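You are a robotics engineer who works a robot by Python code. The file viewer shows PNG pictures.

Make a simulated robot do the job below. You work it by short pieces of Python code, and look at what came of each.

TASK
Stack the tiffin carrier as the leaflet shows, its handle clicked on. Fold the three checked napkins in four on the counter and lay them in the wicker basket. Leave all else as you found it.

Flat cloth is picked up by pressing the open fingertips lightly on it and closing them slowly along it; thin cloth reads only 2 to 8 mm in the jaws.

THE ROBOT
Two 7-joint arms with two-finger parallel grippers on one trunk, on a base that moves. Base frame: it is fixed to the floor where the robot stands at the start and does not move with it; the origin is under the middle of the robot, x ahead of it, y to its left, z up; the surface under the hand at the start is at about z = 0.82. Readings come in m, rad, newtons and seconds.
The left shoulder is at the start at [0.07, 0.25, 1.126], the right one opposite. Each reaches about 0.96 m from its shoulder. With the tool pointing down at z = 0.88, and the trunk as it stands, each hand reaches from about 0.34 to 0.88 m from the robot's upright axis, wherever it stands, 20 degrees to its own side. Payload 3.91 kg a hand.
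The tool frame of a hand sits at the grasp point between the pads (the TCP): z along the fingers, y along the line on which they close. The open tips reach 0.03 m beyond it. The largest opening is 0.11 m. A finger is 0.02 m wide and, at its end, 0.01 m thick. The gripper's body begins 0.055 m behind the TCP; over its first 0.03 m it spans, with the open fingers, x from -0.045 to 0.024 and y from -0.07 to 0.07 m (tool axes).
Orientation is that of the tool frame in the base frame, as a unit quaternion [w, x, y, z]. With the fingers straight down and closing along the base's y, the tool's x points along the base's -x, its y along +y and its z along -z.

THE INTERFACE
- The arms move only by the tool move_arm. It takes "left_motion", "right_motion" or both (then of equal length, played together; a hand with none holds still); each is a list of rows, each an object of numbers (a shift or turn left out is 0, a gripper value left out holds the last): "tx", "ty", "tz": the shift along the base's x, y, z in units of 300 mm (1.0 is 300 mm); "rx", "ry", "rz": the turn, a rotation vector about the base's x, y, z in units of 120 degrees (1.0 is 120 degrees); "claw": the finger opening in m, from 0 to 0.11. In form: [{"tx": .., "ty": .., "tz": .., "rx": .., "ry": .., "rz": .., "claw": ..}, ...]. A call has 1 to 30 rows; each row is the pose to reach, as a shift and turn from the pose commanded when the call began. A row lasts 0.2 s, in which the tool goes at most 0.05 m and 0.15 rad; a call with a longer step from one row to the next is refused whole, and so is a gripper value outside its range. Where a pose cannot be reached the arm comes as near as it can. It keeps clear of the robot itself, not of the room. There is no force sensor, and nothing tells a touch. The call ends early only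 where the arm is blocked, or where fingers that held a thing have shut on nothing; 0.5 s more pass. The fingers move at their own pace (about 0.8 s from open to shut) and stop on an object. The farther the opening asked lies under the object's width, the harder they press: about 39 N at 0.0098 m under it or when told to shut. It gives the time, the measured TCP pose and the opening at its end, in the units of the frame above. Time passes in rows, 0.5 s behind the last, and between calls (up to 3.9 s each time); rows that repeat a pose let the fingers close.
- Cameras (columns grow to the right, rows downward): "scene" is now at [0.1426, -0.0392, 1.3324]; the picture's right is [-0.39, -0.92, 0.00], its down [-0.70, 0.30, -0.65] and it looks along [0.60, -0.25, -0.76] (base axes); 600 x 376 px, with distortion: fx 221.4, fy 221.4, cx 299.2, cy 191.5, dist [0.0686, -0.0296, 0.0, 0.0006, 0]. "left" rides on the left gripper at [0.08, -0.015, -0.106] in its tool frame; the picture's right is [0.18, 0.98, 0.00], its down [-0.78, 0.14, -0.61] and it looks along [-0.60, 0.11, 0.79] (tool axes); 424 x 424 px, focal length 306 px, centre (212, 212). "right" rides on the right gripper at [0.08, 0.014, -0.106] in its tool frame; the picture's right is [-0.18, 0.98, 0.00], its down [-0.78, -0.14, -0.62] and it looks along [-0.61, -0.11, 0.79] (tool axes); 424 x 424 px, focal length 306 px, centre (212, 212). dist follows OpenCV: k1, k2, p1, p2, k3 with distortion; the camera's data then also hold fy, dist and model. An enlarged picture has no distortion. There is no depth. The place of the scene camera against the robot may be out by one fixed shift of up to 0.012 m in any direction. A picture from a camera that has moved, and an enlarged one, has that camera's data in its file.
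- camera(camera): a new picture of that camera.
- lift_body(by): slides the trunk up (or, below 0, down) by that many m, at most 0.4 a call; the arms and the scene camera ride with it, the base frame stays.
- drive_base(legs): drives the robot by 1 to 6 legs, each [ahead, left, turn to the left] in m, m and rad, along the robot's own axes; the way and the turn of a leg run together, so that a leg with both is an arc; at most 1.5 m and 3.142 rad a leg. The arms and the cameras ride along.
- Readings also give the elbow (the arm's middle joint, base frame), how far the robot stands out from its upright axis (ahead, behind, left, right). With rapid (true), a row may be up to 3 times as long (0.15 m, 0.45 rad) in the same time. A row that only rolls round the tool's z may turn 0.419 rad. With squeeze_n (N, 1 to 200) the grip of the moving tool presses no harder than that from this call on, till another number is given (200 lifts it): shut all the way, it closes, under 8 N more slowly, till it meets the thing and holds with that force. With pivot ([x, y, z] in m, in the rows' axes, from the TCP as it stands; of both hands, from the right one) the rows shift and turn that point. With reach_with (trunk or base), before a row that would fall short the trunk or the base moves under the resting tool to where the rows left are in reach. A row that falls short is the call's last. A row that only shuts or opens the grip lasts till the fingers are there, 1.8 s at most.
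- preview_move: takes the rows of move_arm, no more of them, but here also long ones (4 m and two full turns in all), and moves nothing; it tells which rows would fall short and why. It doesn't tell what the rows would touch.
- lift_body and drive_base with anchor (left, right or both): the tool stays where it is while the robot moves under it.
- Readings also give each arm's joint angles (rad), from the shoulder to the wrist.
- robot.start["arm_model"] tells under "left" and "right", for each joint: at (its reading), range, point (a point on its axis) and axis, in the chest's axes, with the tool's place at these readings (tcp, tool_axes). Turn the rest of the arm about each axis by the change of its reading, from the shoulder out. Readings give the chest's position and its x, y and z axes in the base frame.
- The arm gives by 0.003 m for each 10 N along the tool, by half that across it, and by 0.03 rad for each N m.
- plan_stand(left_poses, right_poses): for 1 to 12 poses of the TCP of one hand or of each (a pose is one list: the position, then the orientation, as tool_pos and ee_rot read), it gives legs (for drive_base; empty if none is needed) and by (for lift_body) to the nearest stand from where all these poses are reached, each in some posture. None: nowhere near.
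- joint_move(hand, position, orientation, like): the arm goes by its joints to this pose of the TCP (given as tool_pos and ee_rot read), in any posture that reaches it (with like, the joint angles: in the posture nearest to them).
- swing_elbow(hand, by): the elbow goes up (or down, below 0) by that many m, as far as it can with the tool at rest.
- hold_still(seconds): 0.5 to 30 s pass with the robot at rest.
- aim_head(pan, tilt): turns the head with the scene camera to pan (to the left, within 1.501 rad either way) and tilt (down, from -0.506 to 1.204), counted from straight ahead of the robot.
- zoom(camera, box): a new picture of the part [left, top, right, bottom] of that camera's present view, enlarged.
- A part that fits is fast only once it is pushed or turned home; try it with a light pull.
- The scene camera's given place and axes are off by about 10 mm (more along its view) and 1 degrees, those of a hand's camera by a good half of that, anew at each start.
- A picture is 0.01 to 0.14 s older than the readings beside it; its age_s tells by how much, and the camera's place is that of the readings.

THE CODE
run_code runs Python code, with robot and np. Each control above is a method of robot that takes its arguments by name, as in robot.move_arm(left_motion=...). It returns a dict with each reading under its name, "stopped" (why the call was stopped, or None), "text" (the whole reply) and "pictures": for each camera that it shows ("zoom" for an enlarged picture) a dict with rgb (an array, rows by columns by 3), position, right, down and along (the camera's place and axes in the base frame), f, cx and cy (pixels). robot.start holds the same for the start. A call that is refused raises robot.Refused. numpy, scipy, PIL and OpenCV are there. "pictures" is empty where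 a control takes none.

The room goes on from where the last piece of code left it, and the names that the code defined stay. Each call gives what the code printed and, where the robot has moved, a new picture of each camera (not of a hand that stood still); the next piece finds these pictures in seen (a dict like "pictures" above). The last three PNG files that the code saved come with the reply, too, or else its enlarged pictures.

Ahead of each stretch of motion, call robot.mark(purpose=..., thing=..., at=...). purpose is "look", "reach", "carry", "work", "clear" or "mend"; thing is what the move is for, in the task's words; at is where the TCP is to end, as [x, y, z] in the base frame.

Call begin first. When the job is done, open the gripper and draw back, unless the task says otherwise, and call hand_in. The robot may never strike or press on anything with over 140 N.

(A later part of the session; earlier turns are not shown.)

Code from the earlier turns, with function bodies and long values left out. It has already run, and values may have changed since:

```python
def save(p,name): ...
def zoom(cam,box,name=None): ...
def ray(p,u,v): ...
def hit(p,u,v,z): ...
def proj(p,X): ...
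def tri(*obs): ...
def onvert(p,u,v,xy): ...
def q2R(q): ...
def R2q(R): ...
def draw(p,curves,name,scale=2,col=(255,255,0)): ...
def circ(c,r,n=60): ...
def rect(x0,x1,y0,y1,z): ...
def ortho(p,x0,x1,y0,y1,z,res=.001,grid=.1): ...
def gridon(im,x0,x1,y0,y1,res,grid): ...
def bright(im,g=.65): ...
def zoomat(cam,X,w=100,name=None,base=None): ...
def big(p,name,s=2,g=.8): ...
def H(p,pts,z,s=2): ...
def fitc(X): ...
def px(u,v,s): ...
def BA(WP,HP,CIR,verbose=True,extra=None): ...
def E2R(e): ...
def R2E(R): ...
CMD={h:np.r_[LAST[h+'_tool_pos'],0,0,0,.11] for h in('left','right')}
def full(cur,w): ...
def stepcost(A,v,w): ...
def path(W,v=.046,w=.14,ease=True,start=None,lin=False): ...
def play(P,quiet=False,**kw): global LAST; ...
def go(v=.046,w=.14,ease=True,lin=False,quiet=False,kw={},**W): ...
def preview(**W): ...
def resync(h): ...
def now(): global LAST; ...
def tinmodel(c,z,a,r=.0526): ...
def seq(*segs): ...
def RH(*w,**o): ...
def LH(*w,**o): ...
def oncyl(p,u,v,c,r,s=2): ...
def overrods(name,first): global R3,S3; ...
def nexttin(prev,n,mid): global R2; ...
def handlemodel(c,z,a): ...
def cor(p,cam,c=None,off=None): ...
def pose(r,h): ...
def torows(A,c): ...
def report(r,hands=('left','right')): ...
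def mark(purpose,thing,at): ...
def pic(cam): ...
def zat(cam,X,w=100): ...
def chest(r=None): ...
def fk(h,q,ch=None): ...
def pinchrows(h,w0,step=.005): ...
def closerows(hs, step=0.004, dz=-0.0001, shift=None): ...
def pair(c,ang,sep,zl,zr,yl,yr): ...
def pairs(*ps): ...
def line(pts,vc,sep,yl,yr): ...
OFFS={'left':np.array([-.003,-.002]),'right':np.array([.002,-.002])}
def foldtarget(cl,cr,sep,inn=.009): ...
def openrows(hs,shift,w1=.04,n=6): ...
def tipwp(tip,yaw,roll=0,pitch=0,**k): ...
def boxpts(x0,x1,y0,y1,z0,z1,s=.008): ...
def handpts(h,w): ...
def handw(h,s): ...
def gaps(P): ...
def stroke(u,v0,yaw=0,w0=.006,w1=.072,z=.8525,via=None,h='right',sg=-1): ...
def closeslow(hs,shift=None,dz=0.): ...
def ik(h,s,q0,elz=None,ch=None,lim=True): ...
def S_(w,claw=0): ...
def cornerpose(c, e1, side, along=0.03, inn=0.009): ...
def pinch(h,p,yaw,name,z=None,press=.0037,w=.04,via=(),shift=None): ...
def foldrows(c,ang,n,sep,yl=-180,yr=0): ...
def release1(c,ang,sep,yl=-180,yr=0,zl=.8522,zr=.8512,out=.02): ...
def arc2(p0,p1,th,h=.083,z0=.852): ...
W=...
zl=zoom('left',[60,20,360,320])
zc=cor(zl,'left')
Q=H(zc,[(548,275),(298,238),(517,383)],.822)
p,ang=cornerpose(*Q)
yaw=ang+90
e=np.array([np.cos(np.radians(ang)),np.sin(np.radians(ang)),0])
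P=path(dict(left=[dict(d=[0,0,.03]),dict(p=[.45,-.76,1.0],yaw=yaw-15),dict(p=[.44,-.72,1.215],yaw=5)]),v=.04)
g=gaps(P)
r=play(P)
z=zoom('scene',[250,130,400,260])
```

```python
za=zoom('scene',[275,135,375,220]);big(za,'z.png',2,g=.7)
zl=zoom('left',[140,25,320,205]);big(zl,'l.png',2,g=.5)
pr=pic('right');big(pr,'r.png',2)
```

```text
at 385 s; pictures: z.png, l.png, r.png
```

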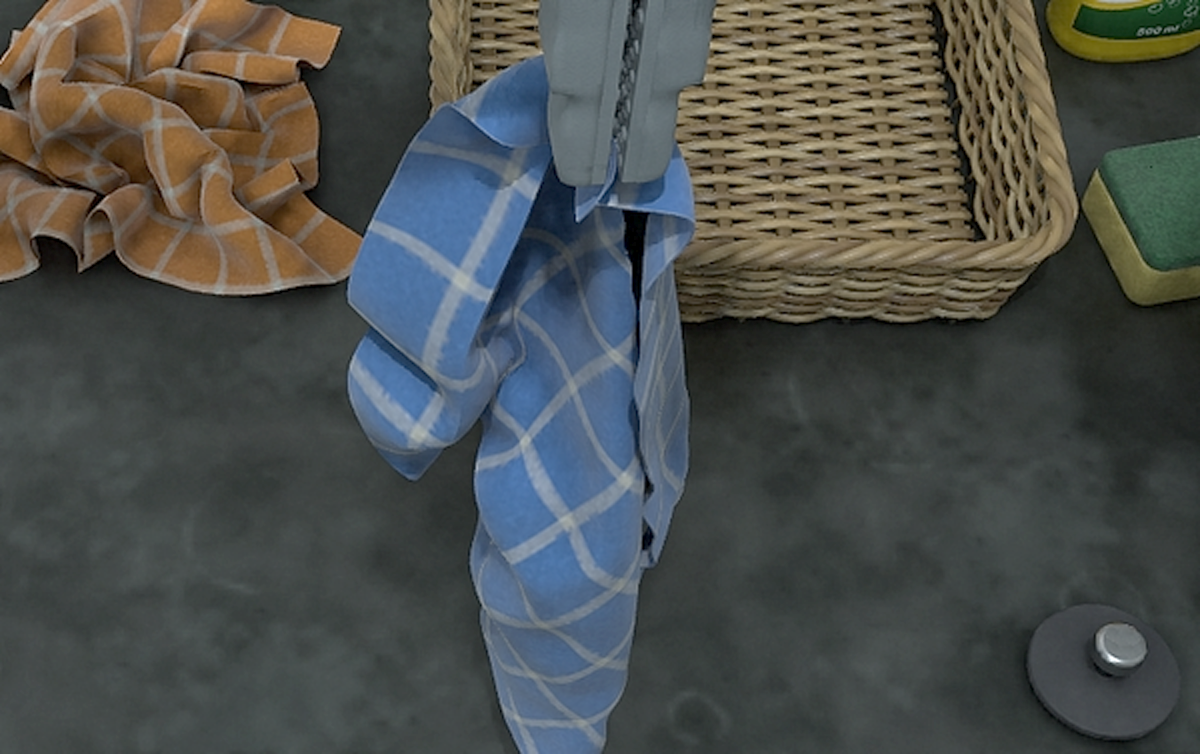

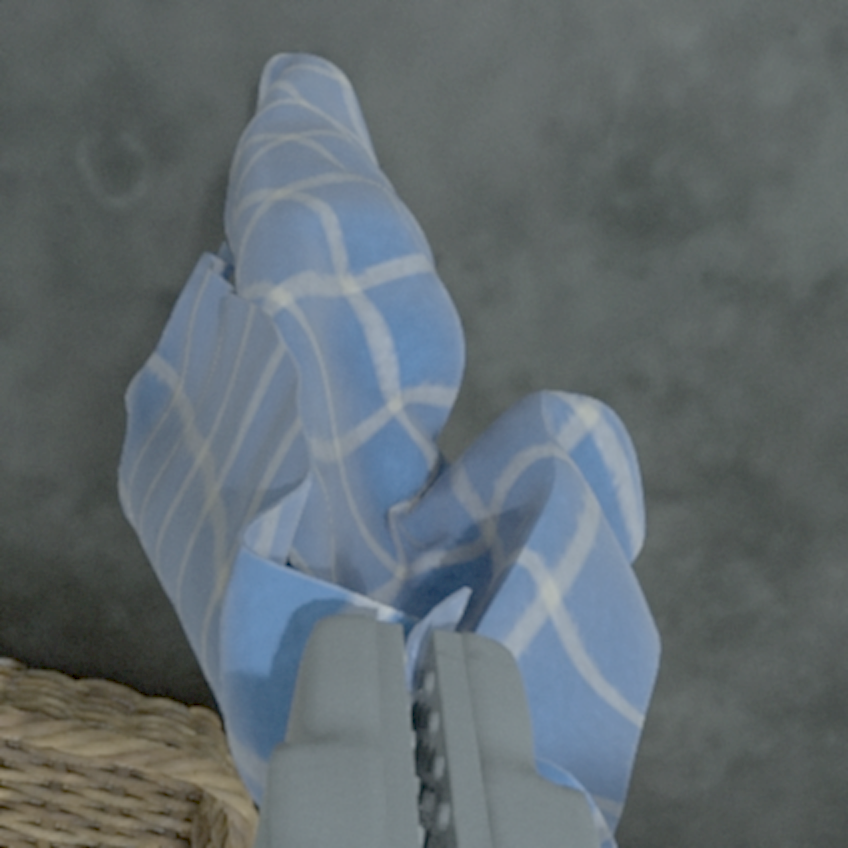

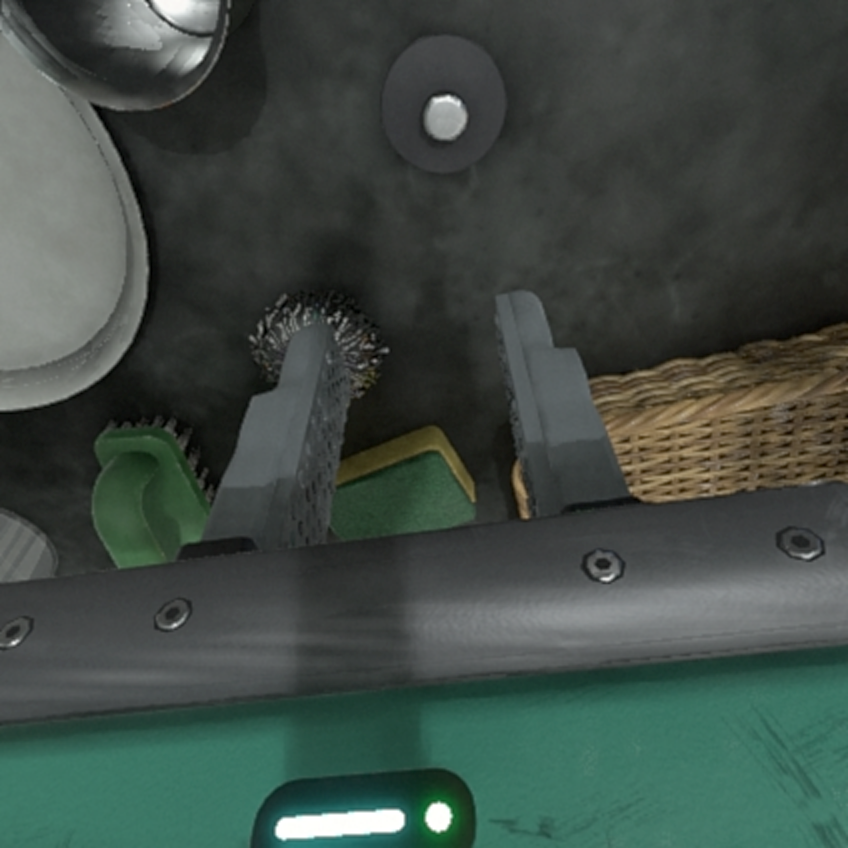

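```python
za=zoom('scene',[255,135,405,260]);big(za,'z.png',2,g=.7)
zl=zoom('left',[120,0,340,220]);big(zl,'l.png',2,g=.5)
```

```text
at 386 s; pictures: z.png, l.png
```

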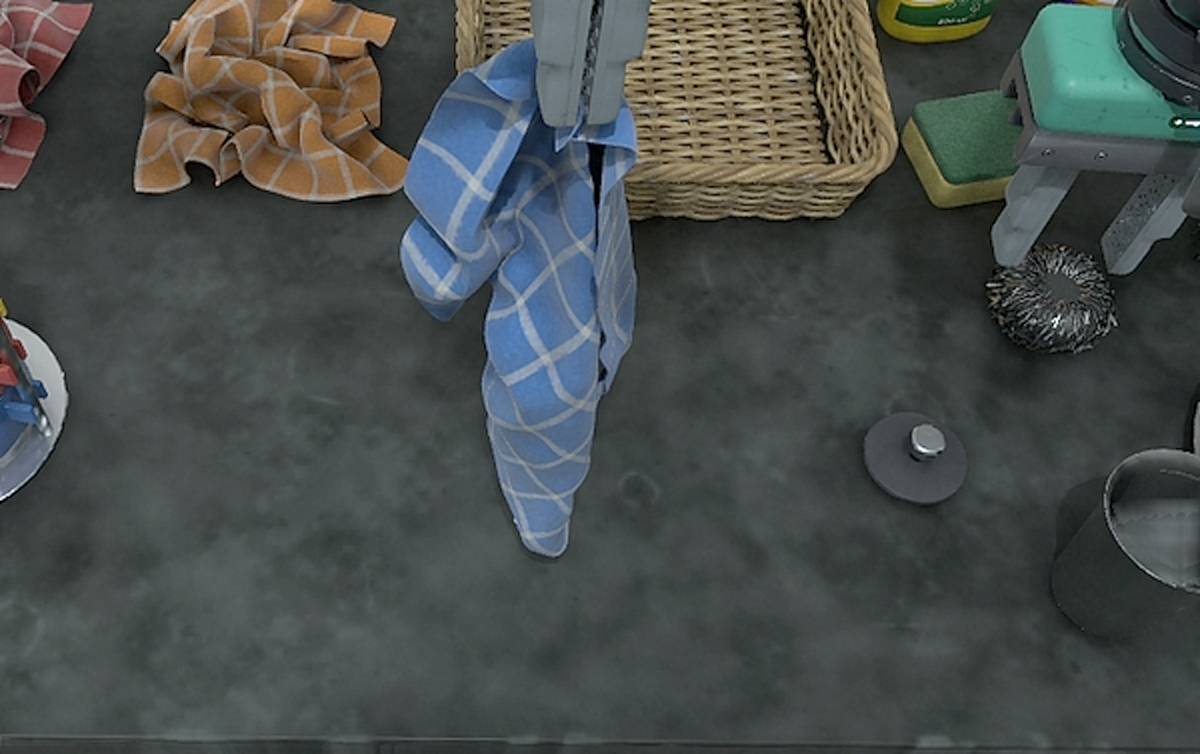

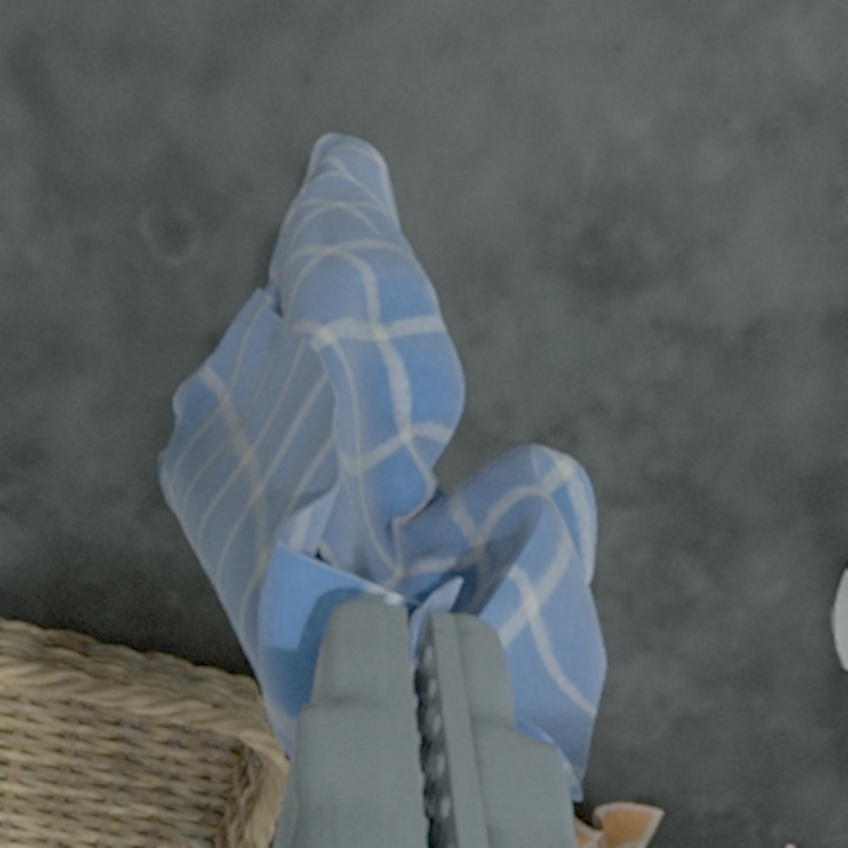

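```python
za=zoom('scene',[295,150,350,195]);big(za,'z.png',2,g=.7)
zl=zoom('left',[190,95,290,195]);big(zl,'l.png',2,g=.5)
```

```text
at 386 s; pictures: z.png, l.png
```

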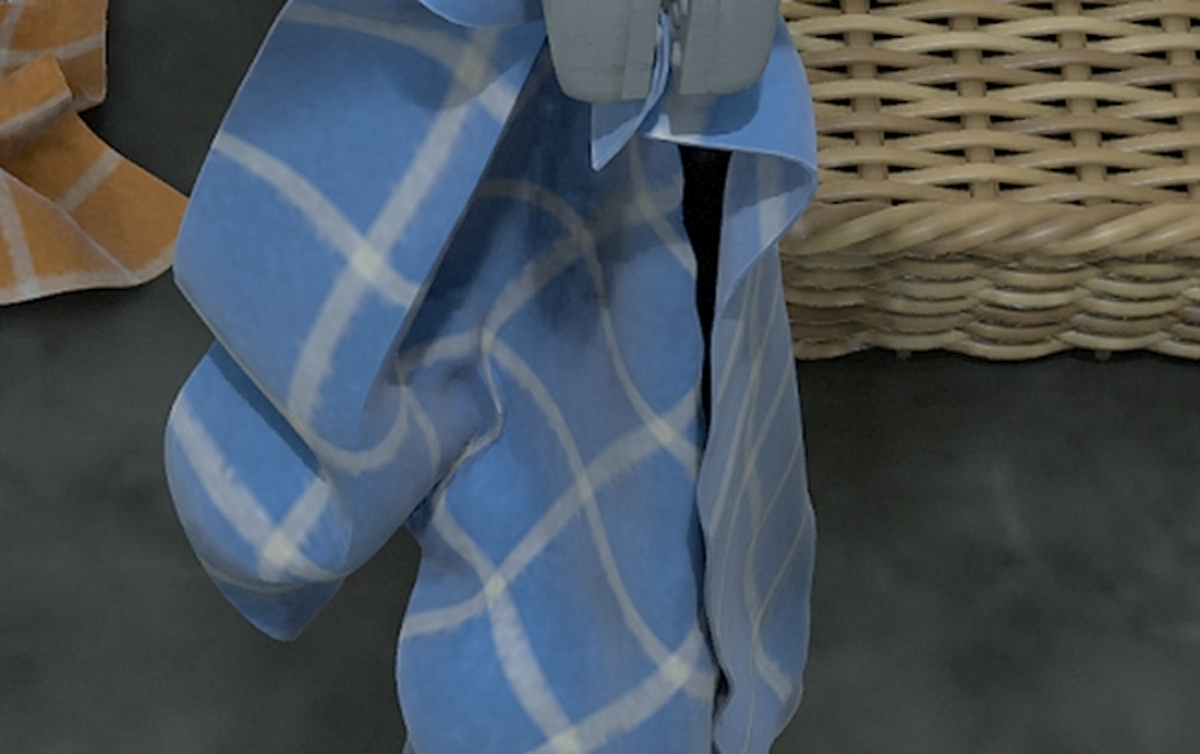

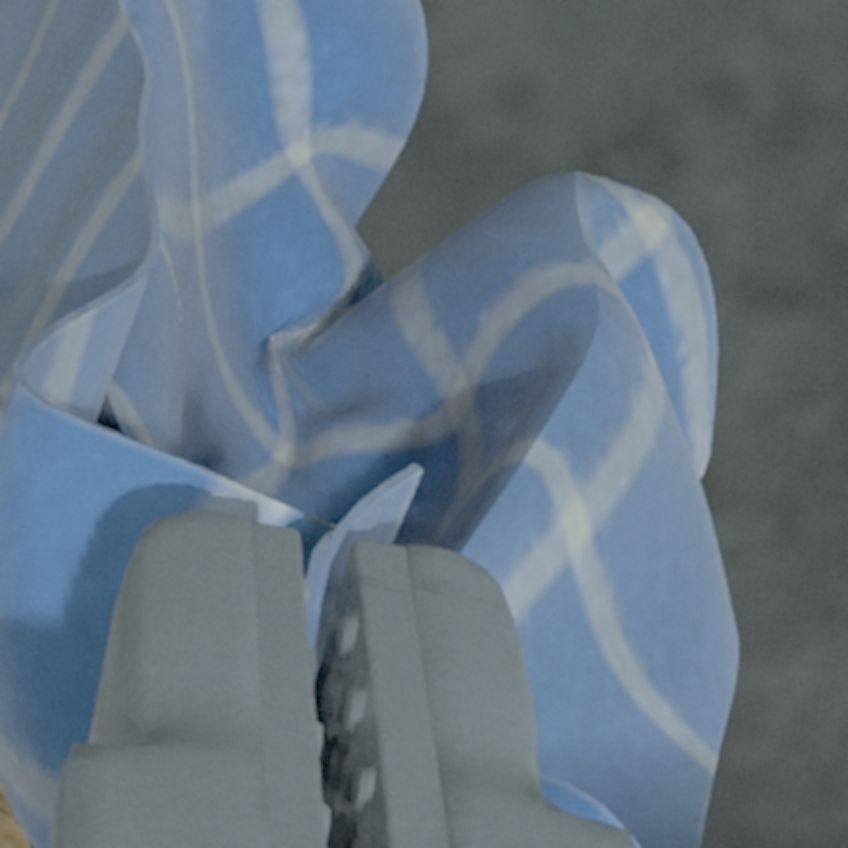

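```python
W=dict(left=[dict(p=[.53,-.785,1.225],yaw=5),dict(p=[.525,-.795,1.19]),dict(p=[.44,-.80,1.125]),dict(p=[.41,-.74,1.04]),dict(p=[.395,-.61,.90],yaw=0)],
       right=[dict(p=[.50,-1.02,1.04]),dict(),dict(),dict(),dict(p=[.47,-.96,1.0])])
P=path(W,v=.03);g=gaps(P);assert min(g)>.025
preview(**W)
mark('mend','blue napkin',[.395,-.61,.90]);r=play(P)
z=zoom('scene',[250,140,390,260]);big(z,'z.png',2)
```

```text
gap hands 0.099 (row 9/21), to carrier 0.118
every row is in reach
t 390.4 stopped None
left [ 0.3948 -0.61    0.9007] [ 0.   0.3 -0.3] w 0.002 err mm [-0.2  0.   0.7] q [1.396, 0.407, -2.079, 2.032, 1.138, -1.141, 1.763] elb [ 0.437 -0.277  1.253]
right [ 0.4693 -0.9606  0.9997] [-5.  -0.2  0.1] w 0.0398 err mm [-0.7 -0.6 -0.3] q [1.384, 1.08, -1.744, 2.103, -1.831, 1.325, -1.99] elb [ 0.273 -1.263  1.286]
at 390 s; pictures: scene, right, left, z.png
```

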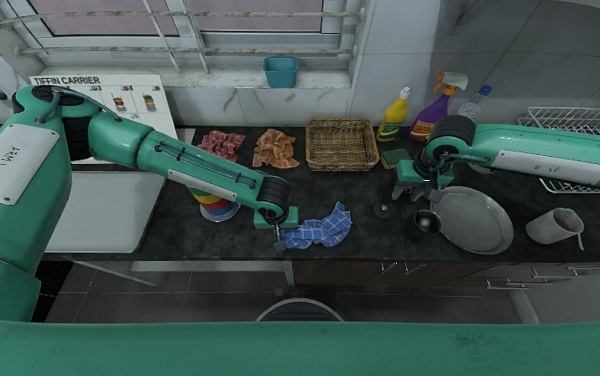

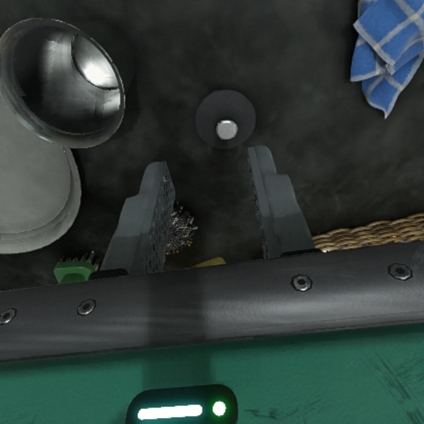

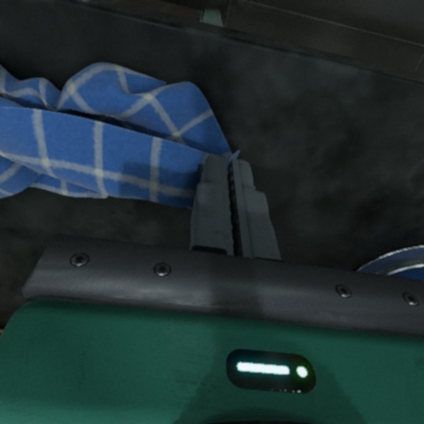

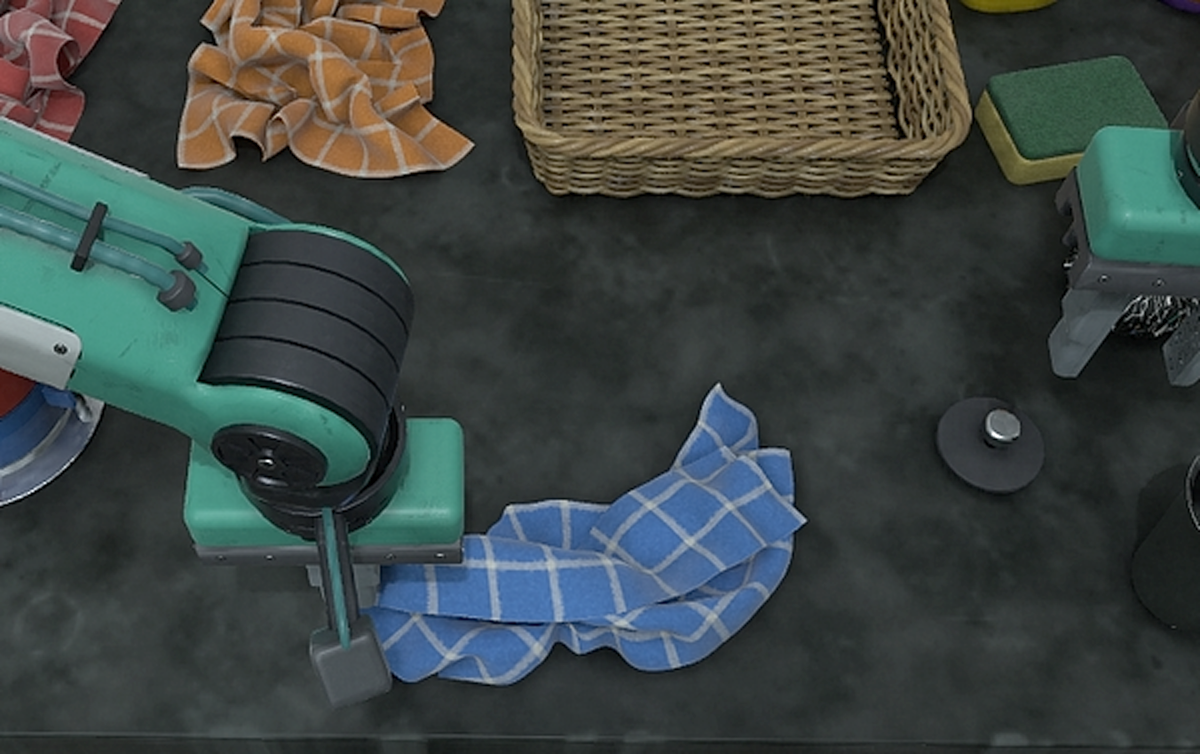

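```python
za=zoom('scene',[310,195,365,250]);big(za,'z.png',2,g=.7)
zb=zoom('right',[304,0,424,120]);big(zb,'r.png',2,g=.6)
```

```text
at 390 s; pictures: z.png, r.png
```

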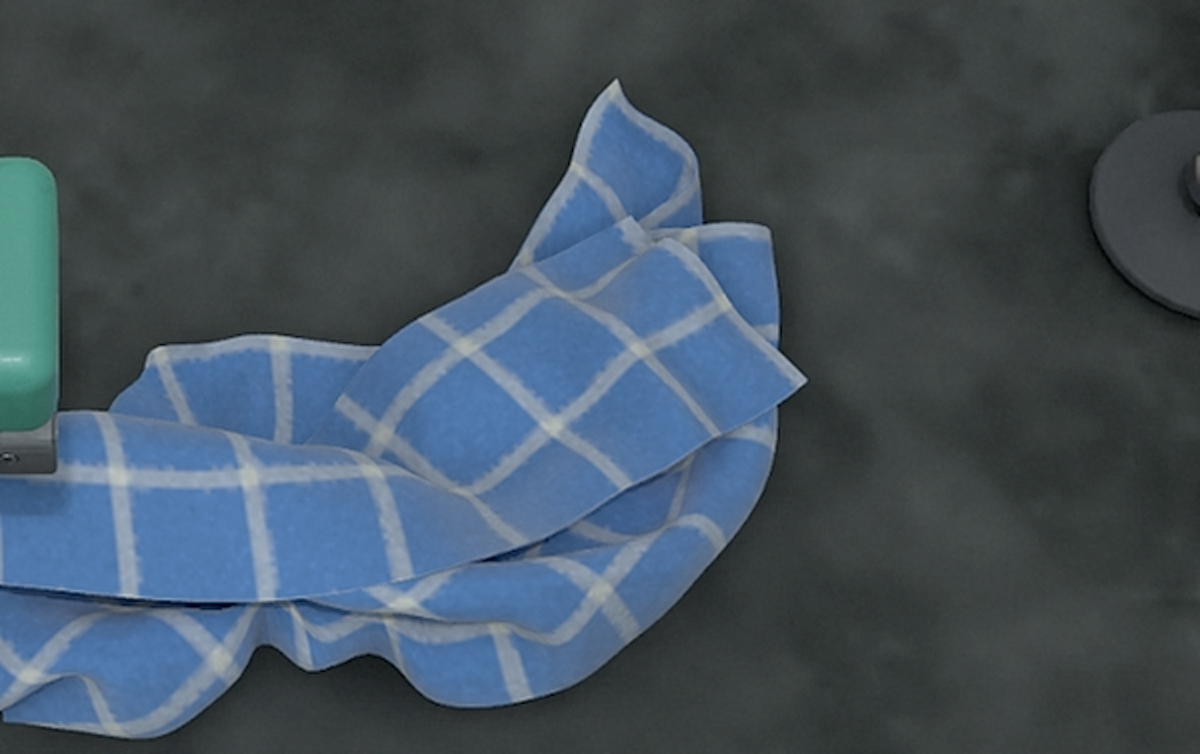

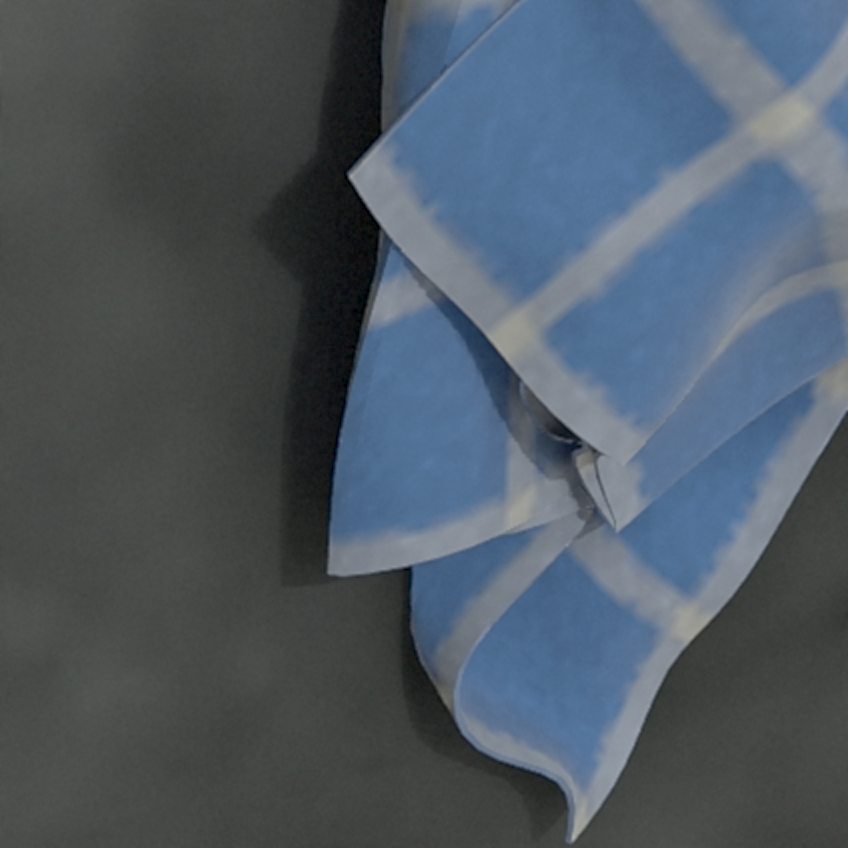

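```python
print(E2R([-90,80,0]).round(2),E2R([-90,-80,0]).round(2))
sg=1 if E2R([-90,80,0])[1,2]>0 else -1
for pos in ([.44,-.86,1.03],[.44,-.72,1.02]):
  for ln in (90,75):
    print(pos,ln);preview(right=[dict(p=[.46,-.92,1.03],yaw=-60,pitch=sg*30),dict(p=pos,yaw=-90,pitch=sg*ln)])
preview(left=[dict(p=[.44,-.66,1.30])])
```

```text
[[ 0.    1.   -0.  ]
 [ 0.17  0.    0.98]
 [ 0.98 -0.   -0.17]] [[ 0.    1.    0.  ]
 [ 0.17  0.   -0.98]
 [-0.98  0.   -0.17]]
[0.44, -0.86, 1.03] 90
every row is in reach
[0.44, -0.86, 1.03] 75
every row is in reach
[0.44, -0.72, 1.02] 90
every row is in reach
[0.44, -0.72, 1.02] 75
every row is in reach
every row is in reach
at 390 s; pictures: scene
```

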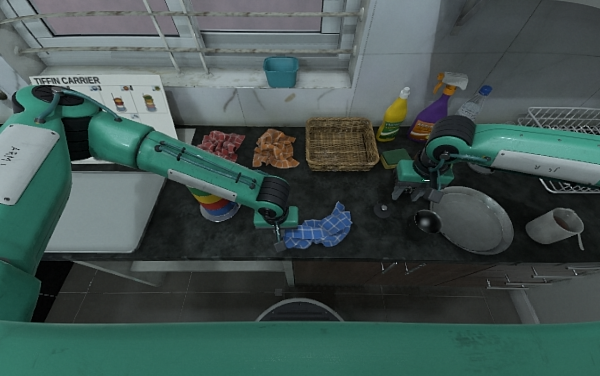

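```python
W=dict(left=[dict(p=[.42,-.67,1.08]),dict(p=[.44,-.68,1.30])],right=[dict(p=[.46,-.93,1.04],yaw=-55,pitch=30),dict(p=[.44,-.87,1.04],yaw=-90,pitch=78,claw=.05)])
P=path(W,v=.044);g=gaps(P);assert min(g)>.025
mark('mend','blue napkin',[.44,-.87,1.04]);r=play(P)
```

```text
gap hands 0.136 (row 7/17), to carrier 0.121
t 394.4 stopped None
left [ 0.4397 -0.6809  1.3002] [ 0.   0.2 -0. ] w 0.002 err mm [-0.3 -0.9  0.2] q [1.948, 0.328, -1.518, 1.913, 1.967, -1.609, 1.602] elb [ 0.428 -0.309  1.47 ]
right [ 0.4409 -0.871   1.0397] [-89.8  78.2   0.1] w 0.0498 err mm [ 0.9 -1.  -0.3] q [0.831, 1.225, -1.395, 1.965, -0.346, 0.747, -1.909] elb [ 0.188 -1.29   1.225]
at 394 s; pictures: scene, right, left
```

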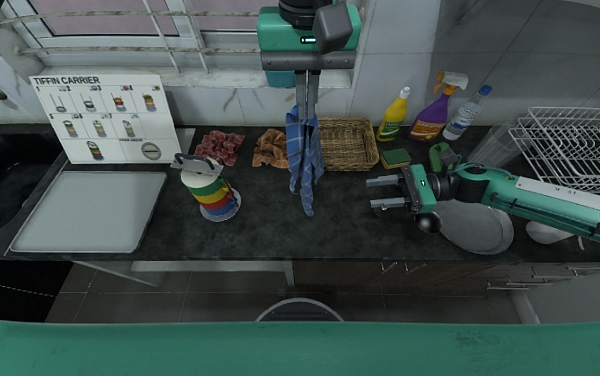

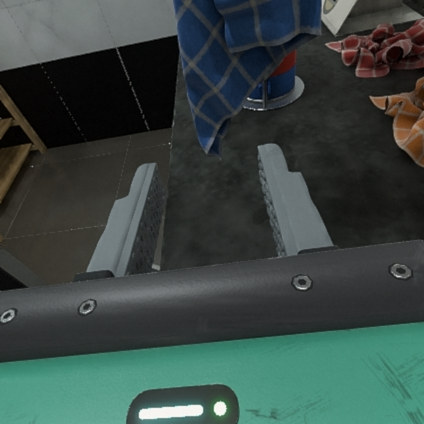

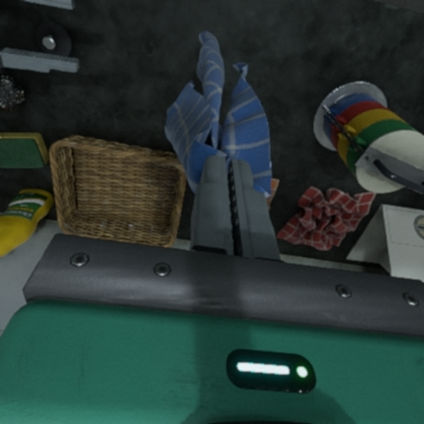

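```python
za=zoom('scene',[235,100,395,250]);big(za,'z.png',2,g=.7)
pr=pic('right');big(pr,'r.png',2,g=.7)
zl=zoom('left',[100,0,340,240]);big(zl,'l.png',2,g=.5)
```

```text
at 397 s; pictures: z.png, r.png, l.png
```

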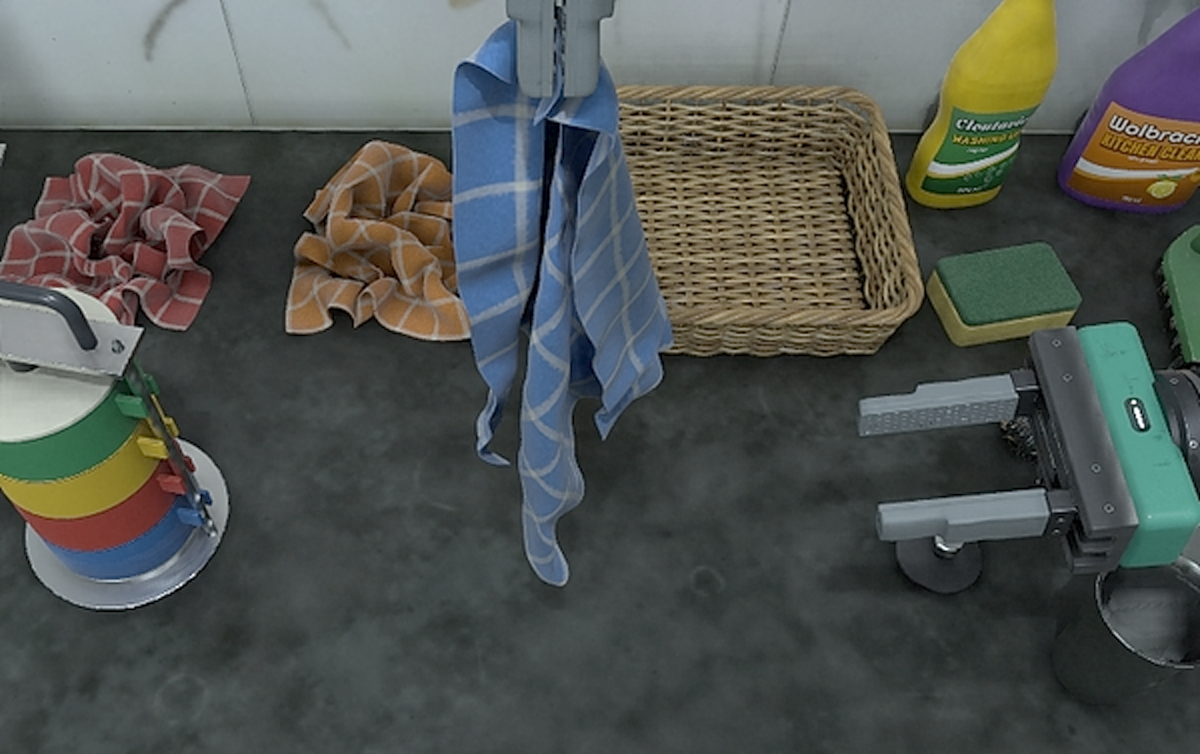

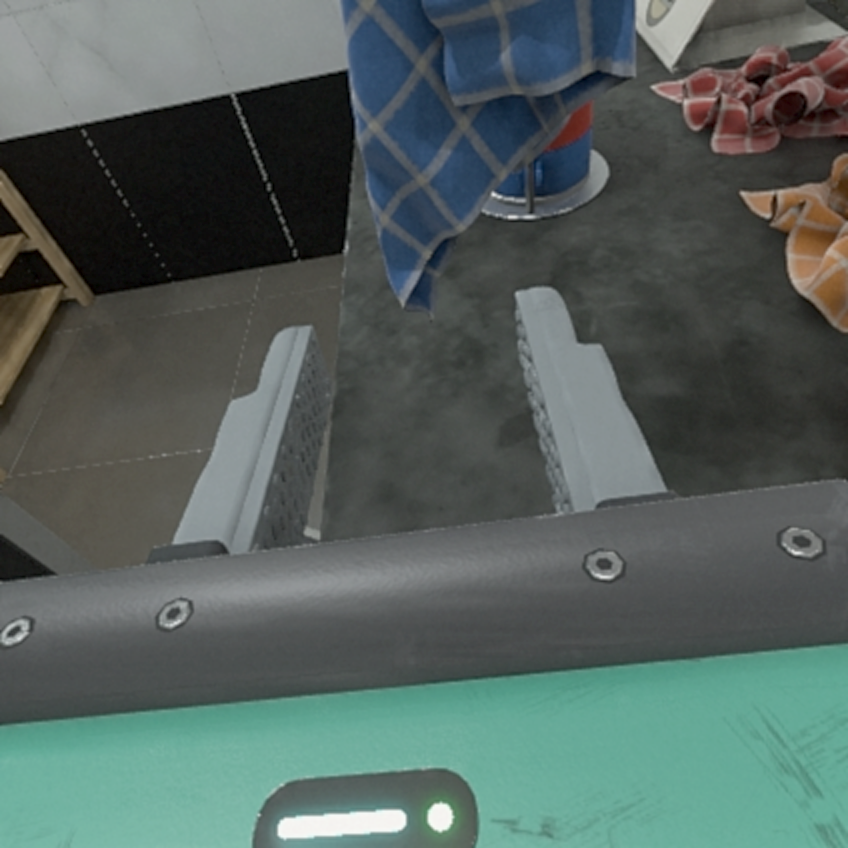

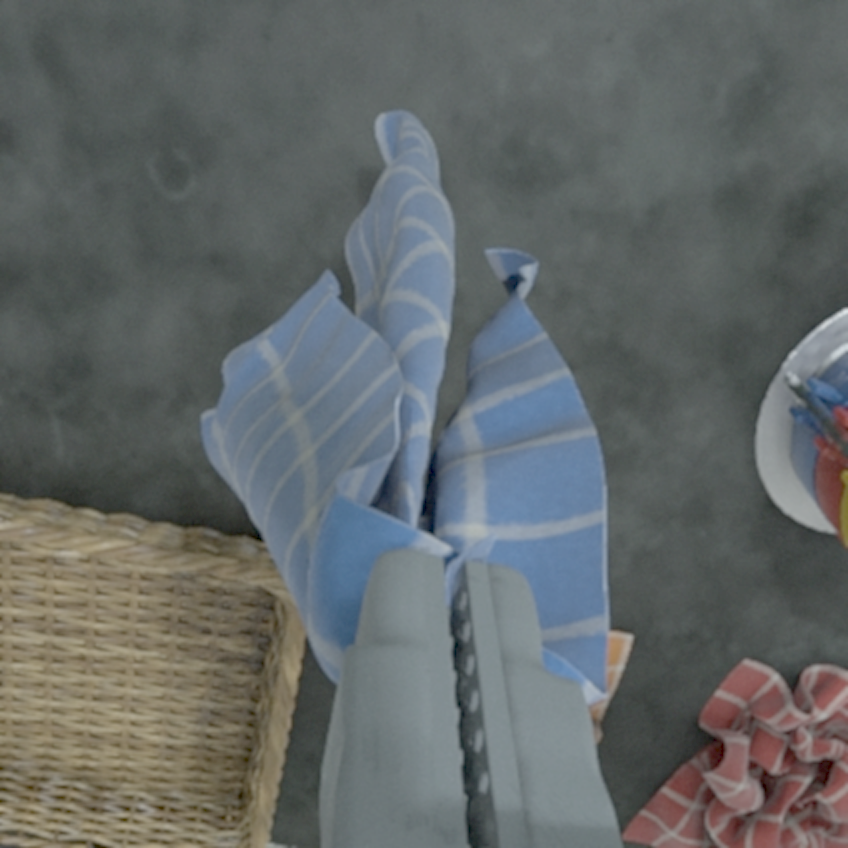

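```python
zc=cor(za,'scene',off=np.array([0,0,0]));rc=cor(pr,'right');lc=cor(zl,'left')
def T(*obs): 
    X,res=tri(*[(p,(u+.5)/2-.5,(v+.5)/2-.5) for p,u,v in obs]);return X.round(4),np.round(res,4)
print('BR',T((zc,603,440),(rc,455,105),(lc,331,270)))
print('stripe1',T((zc,636,400),(rc,513,92),(lc,264,342)))
print('fold',T((zc,672,345),(rc,634,77),(lc,203,415)))
print('TR',T((zc,560,586),(rc,410,308),(lc,385,115)))
print('TL',T((zc,510,465),(lc,486,250)))
```

```text
BR (array([ 0.4562, -0.7077,  1.034 ]), array([0.0025, 0.0019, 0.0035]))
stripe1 (array([ 0.4781, -0.7256,  1.0416]), array([0.002 , 0.001 , 0.0014]))
fold (array([ 0.5106, -0.7451,  1.0454]), array([0.0028, 0.0058, 0.005 ]))
TR (array([ 0.4219, -0.6923,  0.9288]), array([0.0045, 0.0023, 0.0023]))
TL (array([ 0.4336, -0.6609,  1.0506]), array([0.0027, 0.0027]))
at 397 s; pictures: none, as the robot has not moved
```

```python
W=dict(left=[dict(yaw=70)],right=[dict(p=[.462,-.81,1.052],yaw=-97,pitch=88,claw=.032)])
P=path(W,v=.03,w=.11);g=gaps(P);assert min(g)>.025
mark('mend','blue napkin',[.462,-.81,1.052]);r=play(P)
```

```text
gap hands 0.225 (row 12/13), to carrier 0.315
t 400.4 stopped None
left [ 0.4398 -0.6812  1.2999] [69.8 -0.1 -0.2] w 0.002 err mm [-0.2 -1.2 -0.1] q [2.094, 0.323, -1.677, 1.918, 2.054, -1.471, 2.759] elb [ 0.405 -0.311  1.519]
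right [ 0.4615 -0.811   1.0524] [-89.6  87.7   7.1] w 0.0325 err mm [-0.5 -1.   0.4] q [0.721, 1.093, -1.302, 1.976, -0.157, 0.585, -2.066] elb [ 0.209 -1.266  1.181]
at 400 s; pictures: scene, right, left
```

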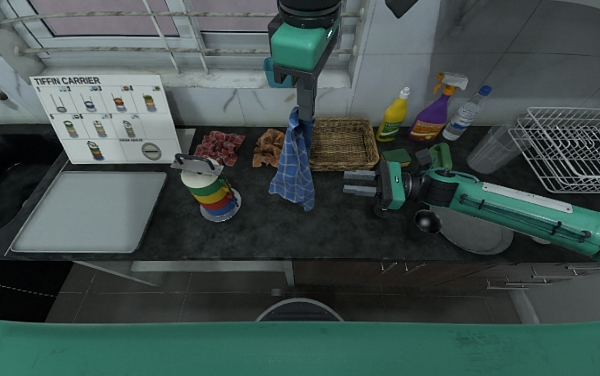

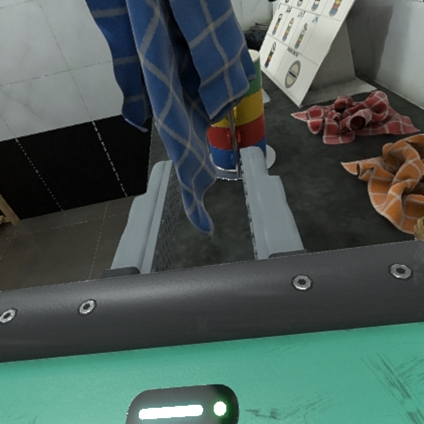

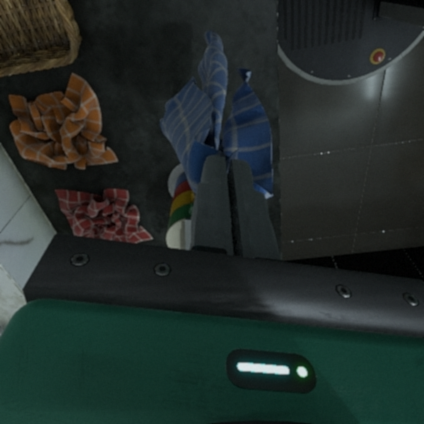

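```python
za=zoom('scene',[260,130,370,225]);big(za,'z.png',2,g=.7)
pr=zoom('right',[90,0,350,260]);big(pr,'r.png',2,g=.6)
zl=zoom('left',[100,0,340,240]);big(zl,'l.png',2,g=.5)
```

```text
at 402 s; pictures: z.png, r.png, l.png
```

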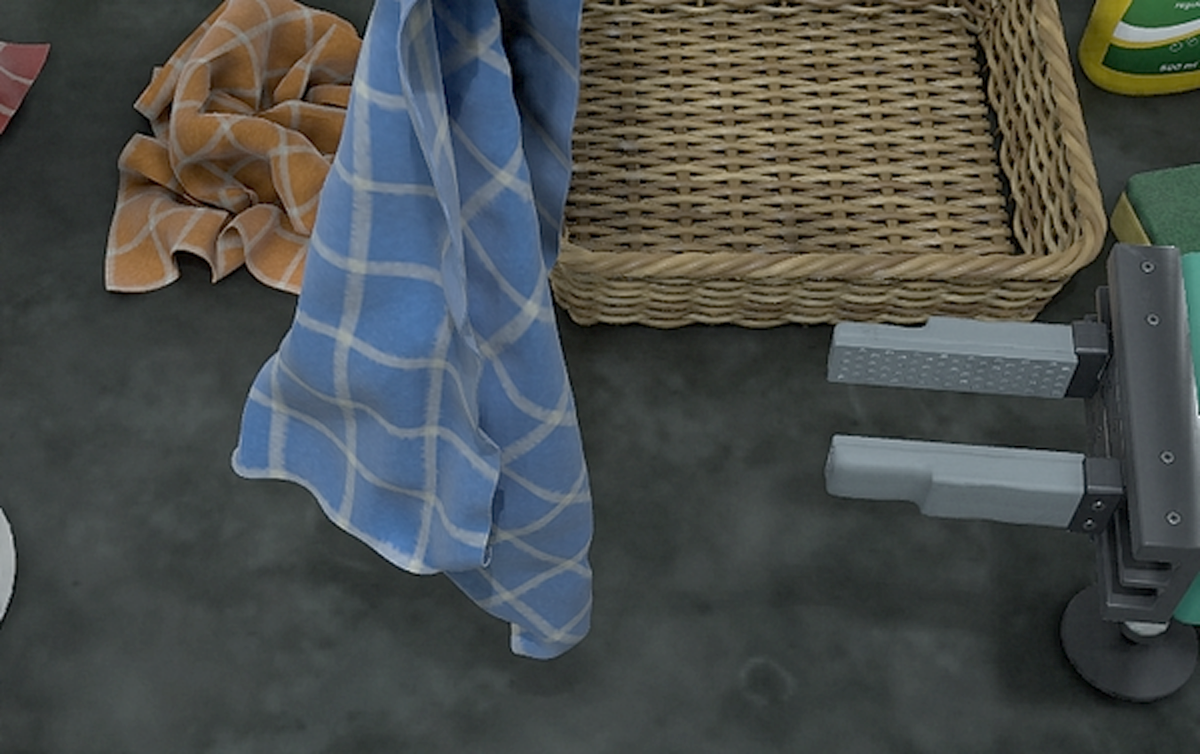

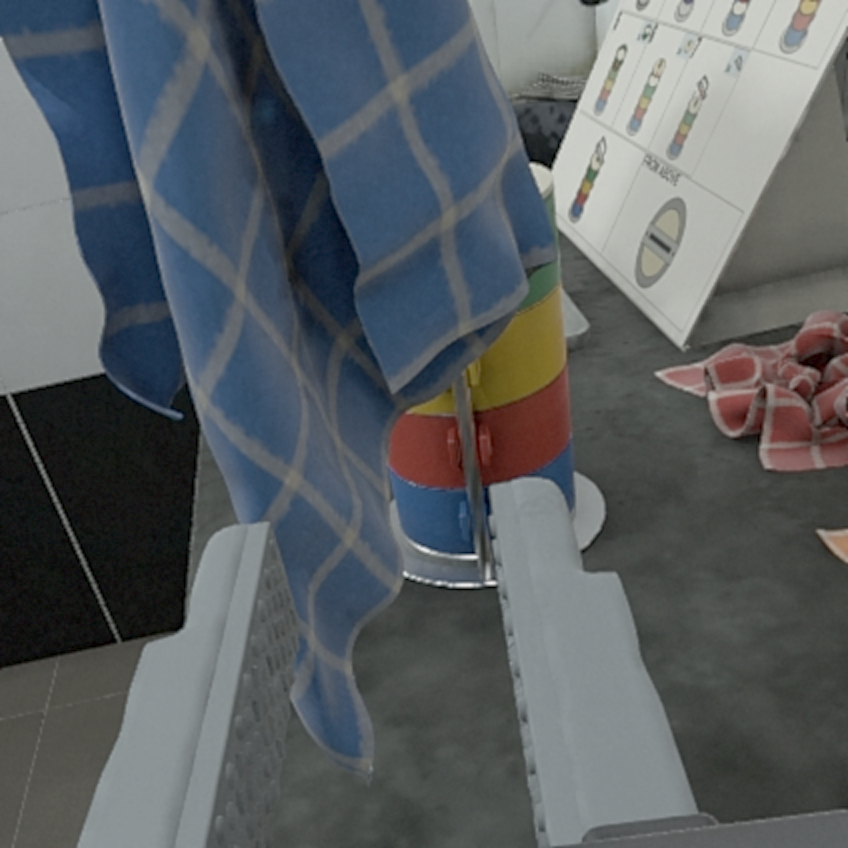

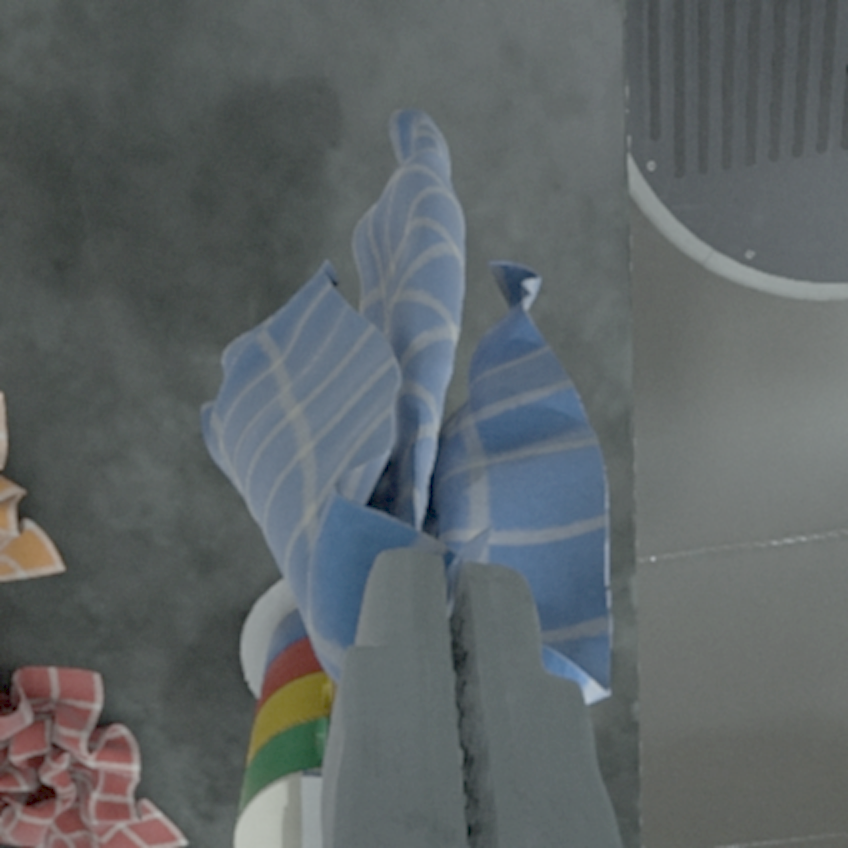

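```python
rc=cor(pr,'right');lc=cor(zl,'left');zc=cor(za,'scene')
def onray(p,u,v,X):
    o,d=ray(p,(u+.5)/2-.5,(v+.5)/2-.5);return o+d*((X-o)@d)
BR=T((rc,392,392),(lc,329,263));S1=T((rc,467,326),(lc,262,336));print(BR,S1)
BR=onray(rc,392,392,BR[0]);S1=onray(rc,467,326,S1[0]);print(BR,S1)
print('edge 3cm up',onray(rc,357,283,BR+[0,0,.03]),'6cm',onray(rc,323,150,BR+[0,0,.06]))
print('pleat',T((rc,155,190),(zc,570,410)),T((rc,243,295),(zc,572,415)))
print('TR',T((rc,368,770),(zc,512,655)))
R=E2R(CMD['right'][3:6]);c=CMD['right'][:3]
for s in (1,-1):
    X=c+R@[.01,s*.016,.03];print(X,proj(rc,X)*2)
```

```text
(array([ 0.4717, -0.6776,  1.034 ]), array([0.0028, 0.0028])) (array([ 0.4964, -0.66  ,  1.0395]), array([0.0008, 0.0008]))
[ 0.4745 -0.6776  1.0342] [ 0.4972 -0.6601  1.0396]
edge 3cm up [ 0.4711 -0.6783  1.0616] 6cm [ 0.4694 -0.6784  1.0896]
pleat (array([ 0.4359, -0.6966,  1.0931]), array([0.0007, 0.0007])) (array([ 0.448 , -0.6985,  1.0714]), array([0.0014, 0.0014]))
TR (array([ 0.4456, -0.6822,  0.9157]), array([0.0008, 0.0008]))
[ 0.4816 -0.7818  1.0609] [[492.4053 489.3799]]
[ 0.4498 -0.7779  1.0609] [[282.3015 521.8605]]
at 402 s; pictures: none, as the robot has not moved
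```

```python
a=np.array([.122,.993,0]);tp=np.array([.4838,-.6854,1.05])
mark('reach','blue napkin',tp)
r=go(right=[dict(p=tp-a*.075,claw=.04),dict(p=tp)],v=.022)
pr=zoom('right',[90,40,330,280]);big(pr,'r.png',2,g=.6)
zl=zoom('left',[100,0,340,240]);big(zl,'l.png',2,g=.5)
```

```text
t 403.6 stopped None
right [ 0.4841 -0.6862  1.0501] [-88.2  88.    9. ] w 0.04 err mm [ 0.3 -0.8  0.1] q [0.824, 0.808, -1.398, 1.93, -0.22, 0.34, -2.004] elb [ 0.287 -1.195  1.133]
at 404 s; pictures: scene, right, r.png, l.png
```

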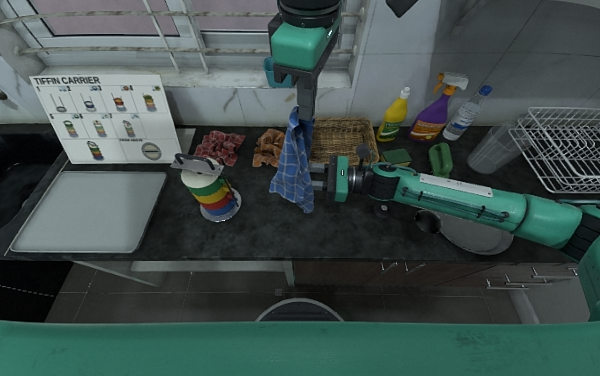

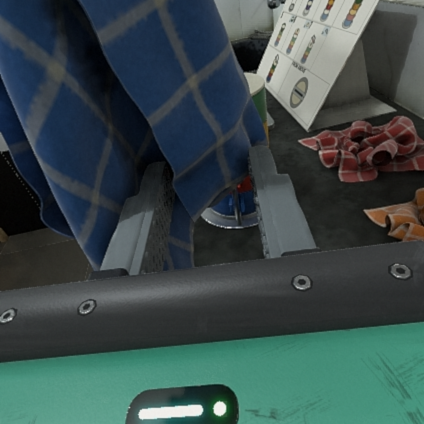

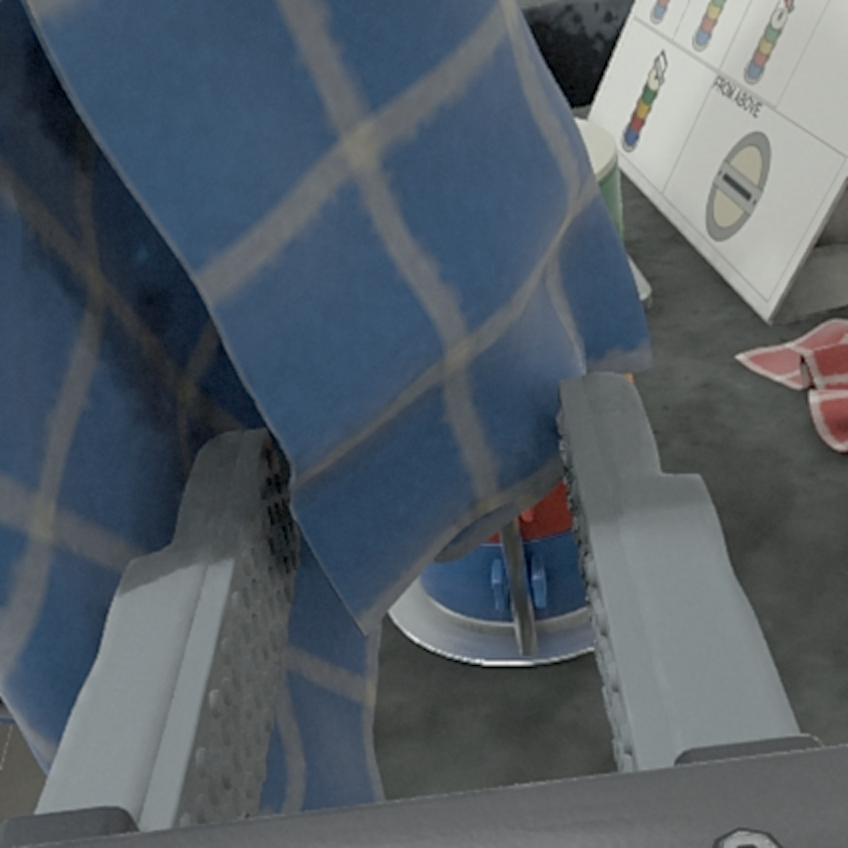

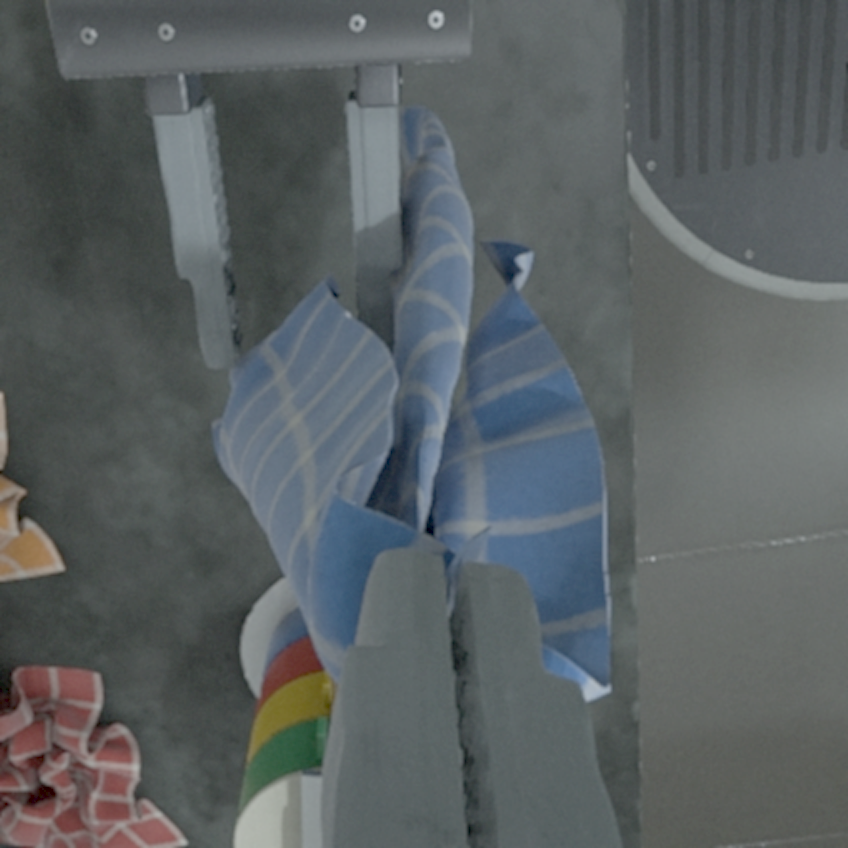

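```python
r=play(seq(RH(dict(d=a*.002,claw=.025),one=True),RH(dict(d=a*.0015,claw=.013),one=True),RH(dict(claw=0),one=True),RH(dict(claw=0),one=True)))
pr=zoom('right',[90,40,330,280]);big(pr,'r.png',2,g=.6)
zl=zoom('left',[100,0,340,240]);big(zl,'l.png',2,g=.5)
```

```text
t 406.6 stopped None
right [ 0.4844 -0.6823  1.0503] [-92.7  87.7   4.4] w 0.0017 err mm [ 0.2 -0.4  0.3] q [0.836, 0.801, -1.408, 1.93, -0.225, 0.33, -1.991] elb [ 0.291 -1.193  1.134]
at 407 s; pictures: scene, right, r.png, l.png
```

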